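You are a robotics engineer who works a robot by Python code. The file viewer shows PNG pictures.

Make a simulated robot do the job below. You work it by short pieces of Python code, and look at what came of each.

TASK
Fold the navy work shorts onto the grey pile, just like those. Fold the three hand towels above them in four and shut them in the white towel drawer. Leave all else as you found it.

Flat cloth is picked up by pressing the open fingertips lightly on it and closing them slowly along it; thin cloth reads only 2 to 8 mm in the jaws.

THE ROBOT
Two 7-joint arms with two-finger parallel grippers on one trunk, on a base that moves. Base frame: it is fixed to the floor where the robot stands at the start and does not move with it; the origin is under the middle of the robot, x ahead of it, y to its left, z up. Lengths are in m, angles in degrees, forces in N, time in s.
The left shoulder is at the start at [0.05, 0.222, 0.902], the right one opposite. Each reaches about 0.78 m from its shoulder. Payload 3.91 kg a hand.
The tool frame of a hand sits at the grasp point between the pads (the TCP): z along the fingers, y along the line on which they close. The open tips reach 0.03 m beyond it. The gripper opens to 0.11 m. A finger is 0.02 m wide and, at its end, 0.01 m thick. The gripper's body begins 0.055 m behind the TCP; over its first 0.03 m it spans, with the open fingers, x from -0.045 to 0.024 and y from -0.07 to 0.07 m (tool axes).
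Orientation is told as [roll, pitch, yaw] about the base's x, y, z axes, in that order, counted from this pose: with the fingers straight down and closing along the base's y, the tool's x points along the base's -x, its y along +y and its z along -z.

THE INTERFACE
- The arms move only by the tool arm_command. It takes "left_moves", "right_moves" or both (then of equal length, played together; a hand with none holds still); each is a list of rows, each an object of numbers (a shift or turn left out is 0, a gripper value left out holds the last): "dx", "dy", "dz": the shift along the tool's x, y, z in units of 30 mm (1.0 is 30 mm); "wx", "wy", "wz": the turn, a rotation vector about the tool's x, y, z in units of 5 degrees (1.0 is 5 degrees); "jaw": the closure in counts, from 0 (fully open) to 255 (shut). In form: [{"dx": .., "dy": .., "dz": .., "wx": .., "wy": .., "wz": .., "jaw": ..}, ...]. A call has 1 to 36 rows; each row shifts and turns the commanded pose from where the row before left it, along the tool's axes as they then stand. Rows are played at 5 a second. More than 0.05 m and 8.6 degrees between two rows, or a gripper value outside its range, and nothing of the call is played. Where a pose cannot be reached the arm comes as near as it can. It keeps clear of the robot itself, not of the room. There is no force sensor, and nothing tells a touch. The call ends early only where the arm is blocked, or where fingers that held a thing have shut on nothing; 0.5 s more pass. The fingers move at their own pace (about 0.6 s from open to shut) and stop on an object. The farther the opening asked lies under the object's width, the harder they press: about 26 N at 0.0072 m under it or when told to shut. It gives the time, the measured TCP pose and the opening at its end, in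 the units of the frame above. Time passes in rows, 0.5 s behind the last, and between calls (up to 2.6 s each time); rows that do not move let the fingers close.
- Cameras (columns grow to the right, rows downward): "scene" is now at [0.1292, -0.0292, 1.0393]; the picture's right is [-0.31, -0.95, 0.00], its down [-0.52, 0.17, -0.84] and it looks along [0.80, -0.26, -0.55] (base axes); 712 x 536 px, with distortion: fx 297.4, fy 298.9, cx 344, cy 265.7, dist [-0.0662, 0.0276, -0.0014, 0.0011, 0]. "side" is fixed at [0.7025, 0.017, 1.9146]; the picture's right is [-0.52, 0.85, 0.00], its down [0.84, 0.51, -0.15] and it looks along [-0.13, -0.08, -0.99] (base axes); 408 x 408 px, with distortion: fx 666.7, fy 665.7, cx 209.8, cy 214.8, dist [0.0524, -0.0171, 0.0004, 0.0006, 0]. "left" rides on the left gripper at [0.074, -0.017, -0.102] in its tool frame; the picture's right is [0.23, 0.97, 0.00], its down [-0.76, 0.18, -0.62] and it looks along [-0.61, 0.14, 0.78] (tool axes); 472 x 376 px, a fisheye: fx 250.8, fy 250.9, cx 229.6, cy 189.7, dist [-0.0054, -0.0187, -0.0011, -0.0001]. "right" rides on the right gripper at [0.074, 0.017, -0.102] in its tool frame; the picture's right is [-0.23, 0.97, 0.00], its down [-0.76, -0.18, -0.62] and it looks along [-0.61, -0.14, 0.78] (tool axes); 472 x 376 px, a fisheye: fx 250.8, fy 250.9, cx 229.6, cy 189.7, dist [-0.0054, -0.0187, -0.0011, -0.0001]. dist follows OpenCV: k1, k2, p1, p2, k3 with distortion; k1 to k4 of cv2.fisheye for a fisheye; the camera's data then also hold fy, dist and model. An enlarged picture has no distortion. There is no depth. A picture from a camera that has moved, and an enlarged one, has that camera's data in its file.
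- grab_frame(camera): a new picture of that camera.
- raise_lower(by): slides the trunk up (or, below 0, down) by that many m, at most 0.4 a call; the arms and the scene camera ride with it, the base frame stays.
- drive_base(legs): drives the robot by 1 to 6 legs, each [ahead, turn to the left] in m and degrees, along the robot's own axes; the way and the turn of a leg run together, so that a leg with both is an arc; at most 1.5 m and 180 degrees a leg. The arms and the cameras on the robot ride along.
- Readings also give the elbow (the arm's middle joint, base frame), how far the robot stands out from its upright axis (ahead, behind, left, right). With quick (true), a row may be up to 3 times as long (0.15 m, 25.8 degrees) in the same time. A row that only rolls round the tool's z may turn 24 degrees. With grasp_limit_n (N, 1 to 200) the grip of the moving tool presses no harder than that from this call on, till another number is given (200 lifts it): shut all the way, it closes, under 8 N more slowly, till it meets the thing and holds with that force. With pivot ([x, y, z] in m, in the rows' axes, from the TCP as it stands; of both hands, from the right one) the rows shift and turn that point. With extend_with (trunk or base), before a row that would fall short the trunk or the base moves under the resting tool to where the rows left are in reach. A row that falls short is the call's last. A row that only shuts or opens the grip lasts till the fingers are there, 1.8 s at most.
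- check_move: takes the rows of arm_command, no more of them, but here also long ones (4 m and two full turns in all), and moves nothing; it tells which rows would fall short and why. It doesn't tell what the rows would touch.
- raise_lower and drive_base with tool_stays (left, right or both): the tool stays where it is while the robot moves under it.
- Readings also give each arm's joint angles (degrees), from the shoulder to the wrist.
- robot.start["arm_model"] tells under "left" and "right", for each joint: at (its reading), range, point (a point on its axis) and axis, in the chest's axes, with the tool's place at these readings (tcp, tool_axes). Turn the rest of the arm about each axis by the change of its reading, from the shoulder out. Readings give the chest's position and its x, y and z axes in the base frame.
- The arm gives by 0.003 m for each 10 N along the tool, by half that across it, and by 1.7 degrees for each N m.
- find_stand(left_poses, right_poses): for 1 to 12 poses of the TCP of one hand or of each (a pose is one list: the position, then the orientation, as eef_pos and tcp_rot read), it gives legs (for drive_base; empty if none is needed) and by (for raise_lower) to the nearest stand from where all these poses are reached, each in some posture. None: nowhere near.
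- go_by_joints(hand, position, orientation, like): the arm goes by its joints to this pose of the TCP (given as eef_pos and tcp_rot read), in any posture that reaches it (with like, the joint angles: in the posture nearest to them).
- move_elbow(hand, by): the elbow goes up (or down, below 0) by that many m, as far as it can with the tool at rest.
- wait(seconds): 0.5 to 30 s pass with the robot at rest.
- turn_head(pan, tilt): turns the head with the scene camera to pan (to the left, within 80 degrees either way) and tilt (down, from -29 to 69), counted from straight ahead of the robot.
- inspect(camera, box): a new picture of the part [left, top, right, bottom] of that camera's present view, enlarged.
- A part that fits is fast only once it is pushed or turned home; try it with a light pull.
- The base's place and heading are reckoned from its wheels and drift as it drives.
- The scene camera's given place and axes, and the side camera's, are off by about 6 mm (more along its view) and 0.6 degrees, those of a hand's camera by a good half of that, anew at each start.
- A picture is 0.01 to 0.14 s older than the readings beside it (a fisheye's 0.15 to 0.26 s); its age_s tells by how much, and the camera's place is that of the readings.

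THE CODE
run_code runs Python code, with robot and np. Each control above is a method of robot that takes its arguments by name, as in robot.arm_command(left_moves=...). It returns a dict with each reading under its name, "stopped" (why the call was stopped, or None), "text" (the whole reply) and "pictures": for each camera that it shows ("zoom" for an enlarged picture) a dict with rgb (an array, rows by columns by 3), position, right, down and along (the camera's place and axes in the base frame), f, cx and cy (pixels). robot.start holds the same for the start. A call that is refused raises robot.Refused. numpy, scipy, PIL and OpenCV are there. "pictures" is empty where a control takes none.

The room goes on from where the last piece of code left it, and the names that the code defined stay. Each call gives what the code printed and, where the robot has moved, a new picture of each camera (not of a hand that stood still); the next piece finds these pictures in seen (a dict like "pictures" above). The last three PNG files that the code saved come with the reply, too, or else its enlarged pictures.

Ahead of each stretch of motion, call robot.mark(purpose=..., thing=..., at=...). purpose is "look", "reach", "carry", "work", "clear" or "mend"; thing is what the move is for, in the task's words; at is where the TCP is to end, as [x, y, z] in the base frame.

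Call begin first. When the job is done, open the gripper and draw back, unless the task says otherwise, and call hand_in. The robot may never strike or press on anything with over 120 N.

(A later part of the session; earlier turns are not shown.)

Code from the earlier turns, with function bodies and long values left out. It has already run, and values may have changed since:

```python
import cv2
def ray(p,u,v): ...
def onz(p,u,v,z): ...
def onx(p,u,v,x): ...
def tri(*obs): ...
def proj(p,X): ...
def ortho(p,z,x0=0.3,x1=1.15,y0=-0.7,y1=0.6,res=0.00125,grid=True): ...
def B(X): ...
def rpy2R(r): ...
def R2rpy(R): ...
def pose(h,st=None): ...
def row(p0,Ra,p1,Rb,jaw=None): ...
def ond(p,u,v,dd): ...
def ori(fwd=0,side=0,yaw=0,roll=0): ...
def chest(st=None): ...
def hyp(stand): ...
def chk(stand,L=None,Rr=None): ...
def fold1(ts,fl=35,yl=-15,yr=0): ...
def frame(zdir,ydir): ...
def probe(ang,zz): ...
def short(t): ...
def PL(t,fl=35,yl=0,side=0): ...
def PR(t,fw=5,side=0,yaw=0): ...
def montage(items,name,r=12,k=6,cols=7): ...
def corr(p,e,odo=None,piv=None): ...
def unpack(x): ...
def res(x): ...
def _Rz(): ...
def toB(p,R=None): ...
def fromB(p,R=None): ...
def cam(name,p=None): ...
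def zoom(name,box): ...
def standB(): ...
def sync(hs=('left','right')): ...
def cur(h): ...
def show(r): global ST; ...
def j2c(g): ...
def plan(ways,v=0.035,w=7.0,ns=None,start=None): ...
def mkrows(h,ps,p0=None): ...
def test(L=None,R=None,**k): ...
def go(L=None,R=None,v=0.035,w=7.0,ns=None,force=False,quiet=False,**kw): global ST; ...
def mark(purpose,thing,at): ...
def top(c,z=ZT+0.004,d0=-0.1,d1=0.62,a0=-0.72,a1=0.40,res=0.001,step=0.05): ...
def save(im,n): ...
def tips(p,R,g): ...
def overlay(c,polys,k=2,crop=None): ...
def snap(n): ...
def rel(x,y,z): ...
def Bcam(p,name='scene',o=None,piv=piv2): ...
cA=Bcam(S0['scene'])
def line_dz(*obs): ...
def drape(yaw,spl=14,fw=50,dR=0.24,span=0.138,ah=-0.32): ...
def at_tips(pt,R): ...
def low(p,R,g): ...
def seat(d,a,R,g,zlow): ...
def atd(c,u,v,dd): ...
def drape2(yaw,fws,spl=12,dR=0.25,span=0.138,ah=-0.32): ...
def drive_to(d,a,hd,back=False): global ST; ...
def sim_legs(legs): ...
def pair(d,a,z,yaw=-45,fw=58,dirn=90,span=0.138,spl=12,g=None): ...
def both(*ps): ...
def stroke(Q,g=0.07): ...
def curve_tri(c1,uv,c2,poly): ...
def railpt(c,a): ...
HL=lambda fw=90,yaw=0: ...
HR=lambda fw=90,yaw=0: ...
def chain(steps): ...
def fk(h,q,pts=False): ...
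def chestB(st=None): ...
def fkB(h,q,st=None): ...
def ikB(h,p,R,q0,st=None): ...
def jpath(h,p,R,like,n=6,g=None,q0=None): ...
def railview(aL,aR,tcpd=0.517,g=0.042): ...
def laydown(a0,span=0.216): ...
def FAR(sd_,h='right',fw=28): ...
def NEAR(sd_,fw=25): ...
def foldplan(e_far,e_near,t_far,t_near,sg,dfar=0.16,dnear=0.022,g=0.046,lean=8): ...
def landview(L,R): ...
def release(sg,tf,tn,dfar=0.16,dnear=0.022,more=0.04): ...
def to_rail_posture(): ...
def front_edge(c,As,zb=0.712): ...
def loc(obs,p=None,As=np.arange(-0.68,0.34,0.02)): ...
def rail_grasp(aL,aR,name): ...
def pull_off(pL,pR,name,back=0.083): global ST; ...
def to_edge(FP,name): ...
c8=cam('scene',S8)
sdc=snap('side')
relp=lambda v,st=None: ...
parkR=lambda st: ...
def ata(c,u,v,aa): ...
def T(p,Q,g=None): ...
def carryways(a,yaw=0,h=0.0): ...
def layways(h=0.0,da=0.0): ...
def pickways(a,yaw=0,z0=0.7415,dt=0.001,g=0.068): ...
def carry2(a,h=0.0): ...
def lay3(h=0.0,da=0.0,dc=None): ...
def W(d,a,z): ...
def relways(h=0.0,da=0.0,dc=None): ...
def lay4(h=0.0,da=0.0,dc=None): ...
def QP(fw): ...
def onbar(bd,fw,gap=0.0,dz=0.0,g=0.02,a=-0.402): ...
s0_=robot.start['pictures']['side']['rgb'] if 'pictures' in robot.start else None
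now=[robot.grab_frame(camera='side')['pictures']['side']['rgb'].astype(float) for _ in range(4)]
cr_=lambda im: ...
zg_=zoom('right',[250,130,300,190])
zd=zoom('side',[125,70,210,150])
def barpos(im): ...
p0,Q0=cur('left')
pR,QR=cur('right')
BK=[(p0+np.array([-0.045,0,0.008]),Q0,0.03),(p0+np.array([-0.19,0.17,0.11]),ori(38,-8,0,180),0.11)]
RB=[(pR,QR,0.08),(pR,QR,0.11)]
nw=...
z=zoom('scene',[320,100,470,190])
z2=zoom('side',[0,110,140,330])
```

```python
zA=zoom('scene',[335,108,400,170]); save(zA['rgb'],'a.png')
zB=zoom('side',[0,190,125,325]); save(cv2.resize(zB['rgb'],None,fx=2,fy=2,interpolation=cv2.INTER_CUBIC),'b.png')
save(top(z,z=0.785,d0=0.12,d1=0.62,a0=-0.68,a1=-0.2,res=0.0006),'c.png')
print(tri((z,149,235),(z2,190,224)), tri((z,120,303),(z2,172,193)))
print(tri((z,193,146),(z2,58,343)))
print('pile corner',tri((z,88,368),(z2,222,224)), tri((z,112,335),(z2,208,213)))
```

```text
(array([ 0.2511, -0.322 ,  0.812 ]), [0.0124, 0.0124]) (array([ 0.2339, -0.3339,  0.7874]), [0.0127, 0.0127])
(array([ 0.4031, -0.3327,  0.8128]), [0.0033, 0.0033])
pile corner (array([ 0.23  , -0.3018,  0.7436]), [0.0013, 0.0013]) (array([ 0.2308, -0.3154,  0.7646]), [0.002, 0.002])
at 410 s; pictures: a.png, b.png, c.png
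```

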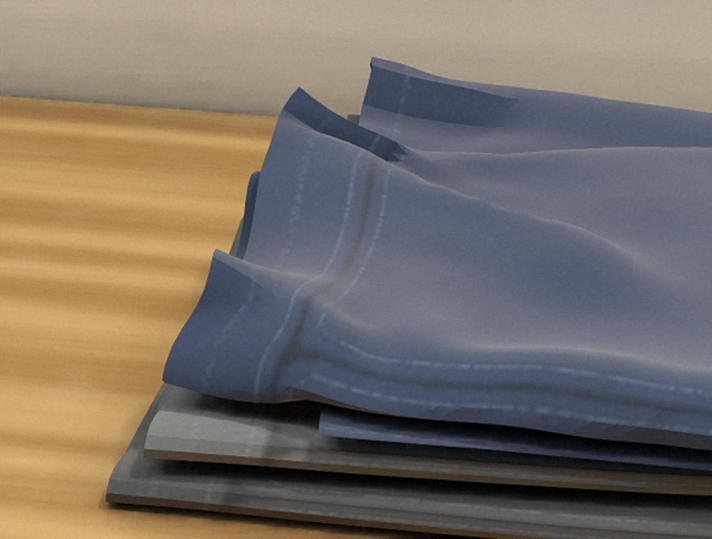

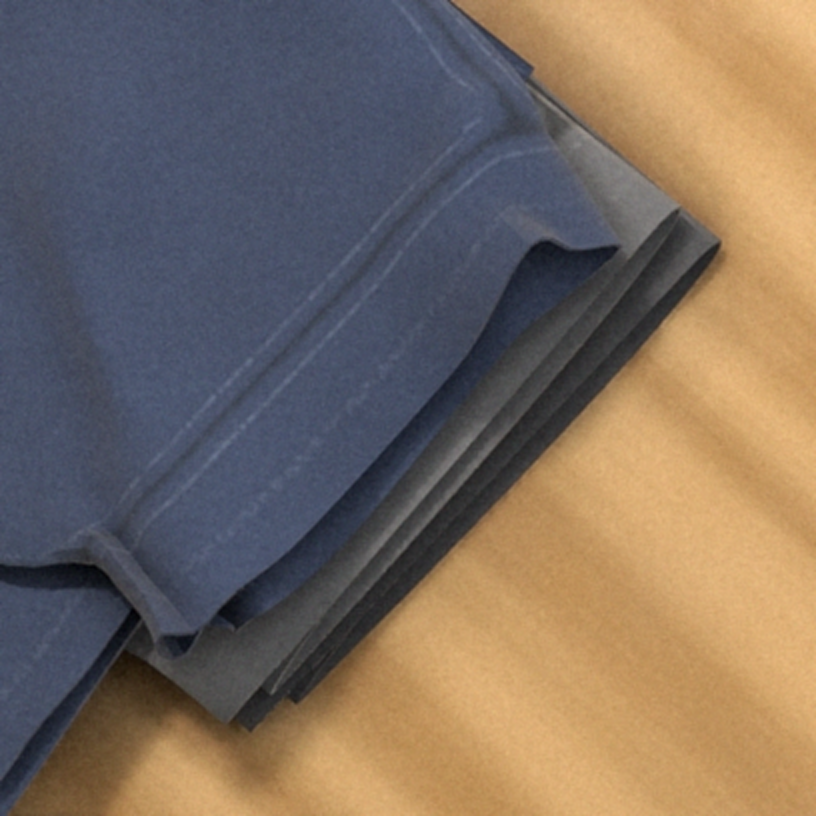

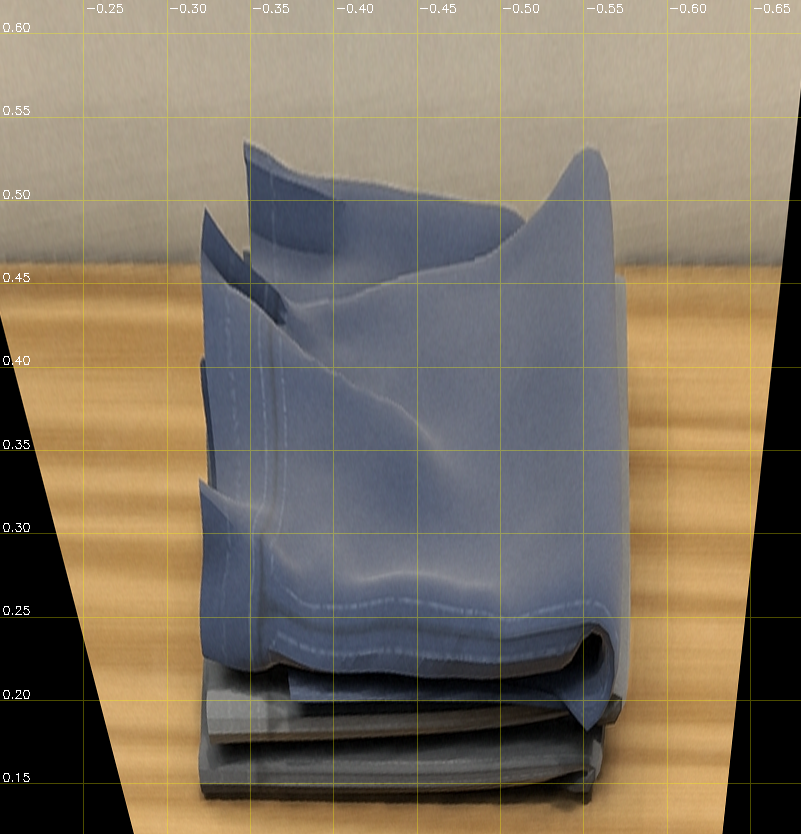

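```python
cands=[(k,v) for k,v in globals().items() if isinstance(v,dict) and 'rgb' in v and 'position' in v]
ims=[]
for k,v in cands:
    im=cv2.resize(np.ascontiguousarray(v['rgb']),(200,160)); cv2.putText(im,k,(4,16),0,0.55,(255,255,0),2); ims.append(im)
while len(ims)%7: ims.append(np.zeros_like(ims[0]))
save(np.vstack([np.hstack(ims[i:i+7]) for i in range(0,len(ims),7)]),'a.png')
print(len(cands))
```

```text
48
at 410 s; pictures: a.png
```

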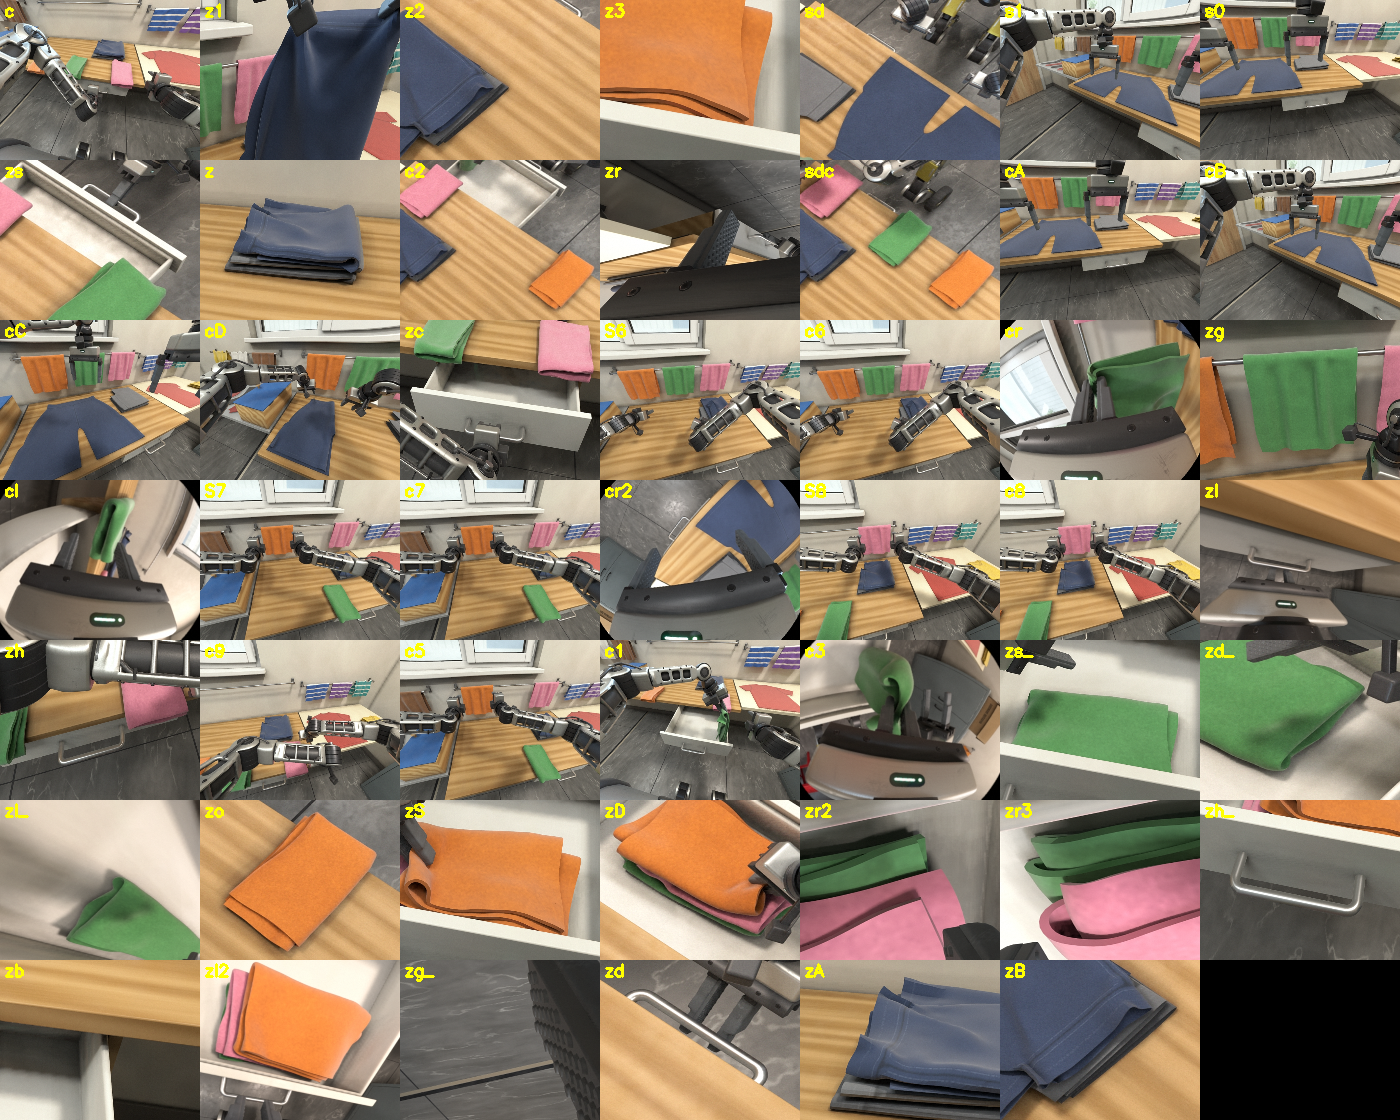

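```python
cr_=lambda im: cv2.resize(np.ascontiguousarray(im[110:340,0:130]),None,fx=3.5,fy=3.5,interpolation=cv2.INTER_CUBIC)
save(np.hstack([cr_(s0_),cr_(sdc['rgb']),cr_(nw)]),'a.png')
save(np.hstack([top(c8,z=0.785,d0=0.12,d1=0.62,a0=-0.68,a1=-0.2,res=0.001),top(cA,z=0.765,d0=0.12,d1=0.62,a0=-0.68,a1=-0.2,res=0.001) if False else top(snap('scene'),z=0.785,d0=0.12,d1=0.62,a0=-0.68,a1=-0.2,res=0.001)]),'b.png')
```

```text
at 410 s; pictures: a.png, b.png
```

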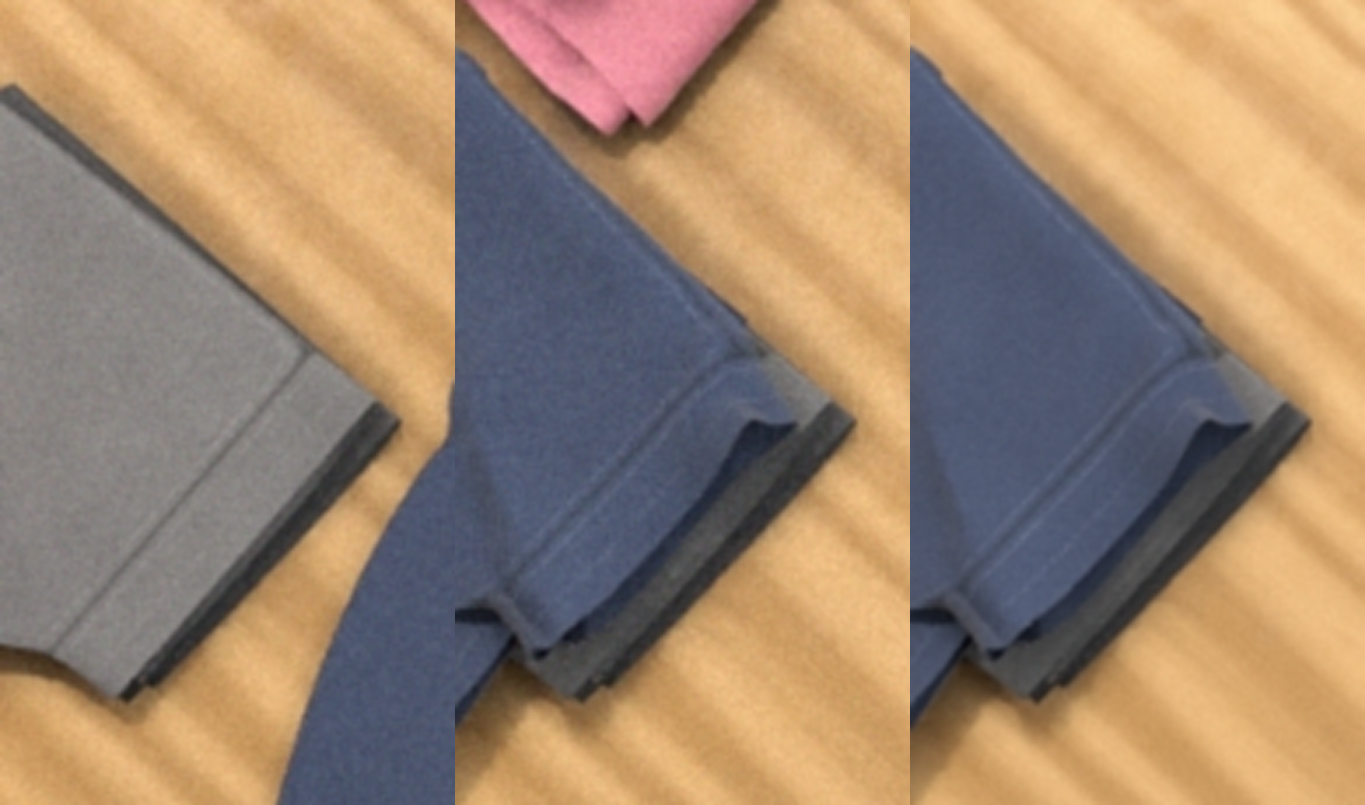

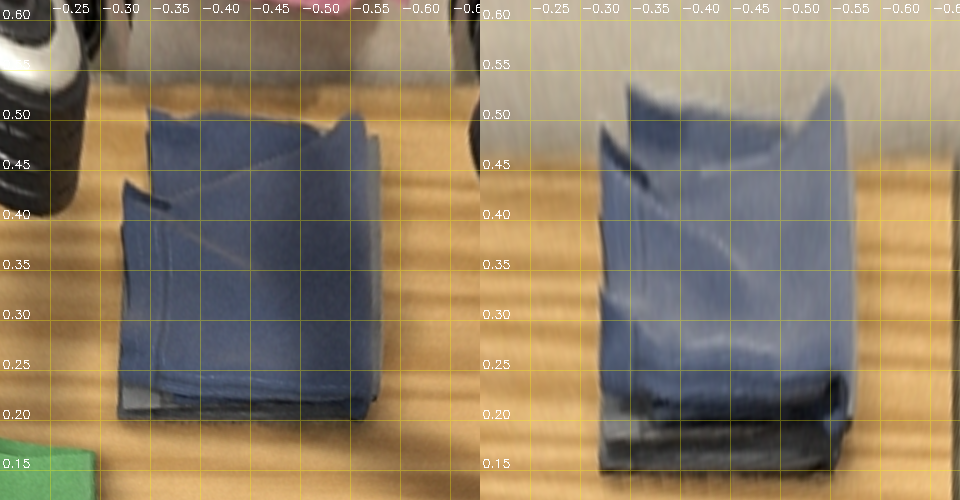

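Request:
hand_in()

```text
Handed in.
```

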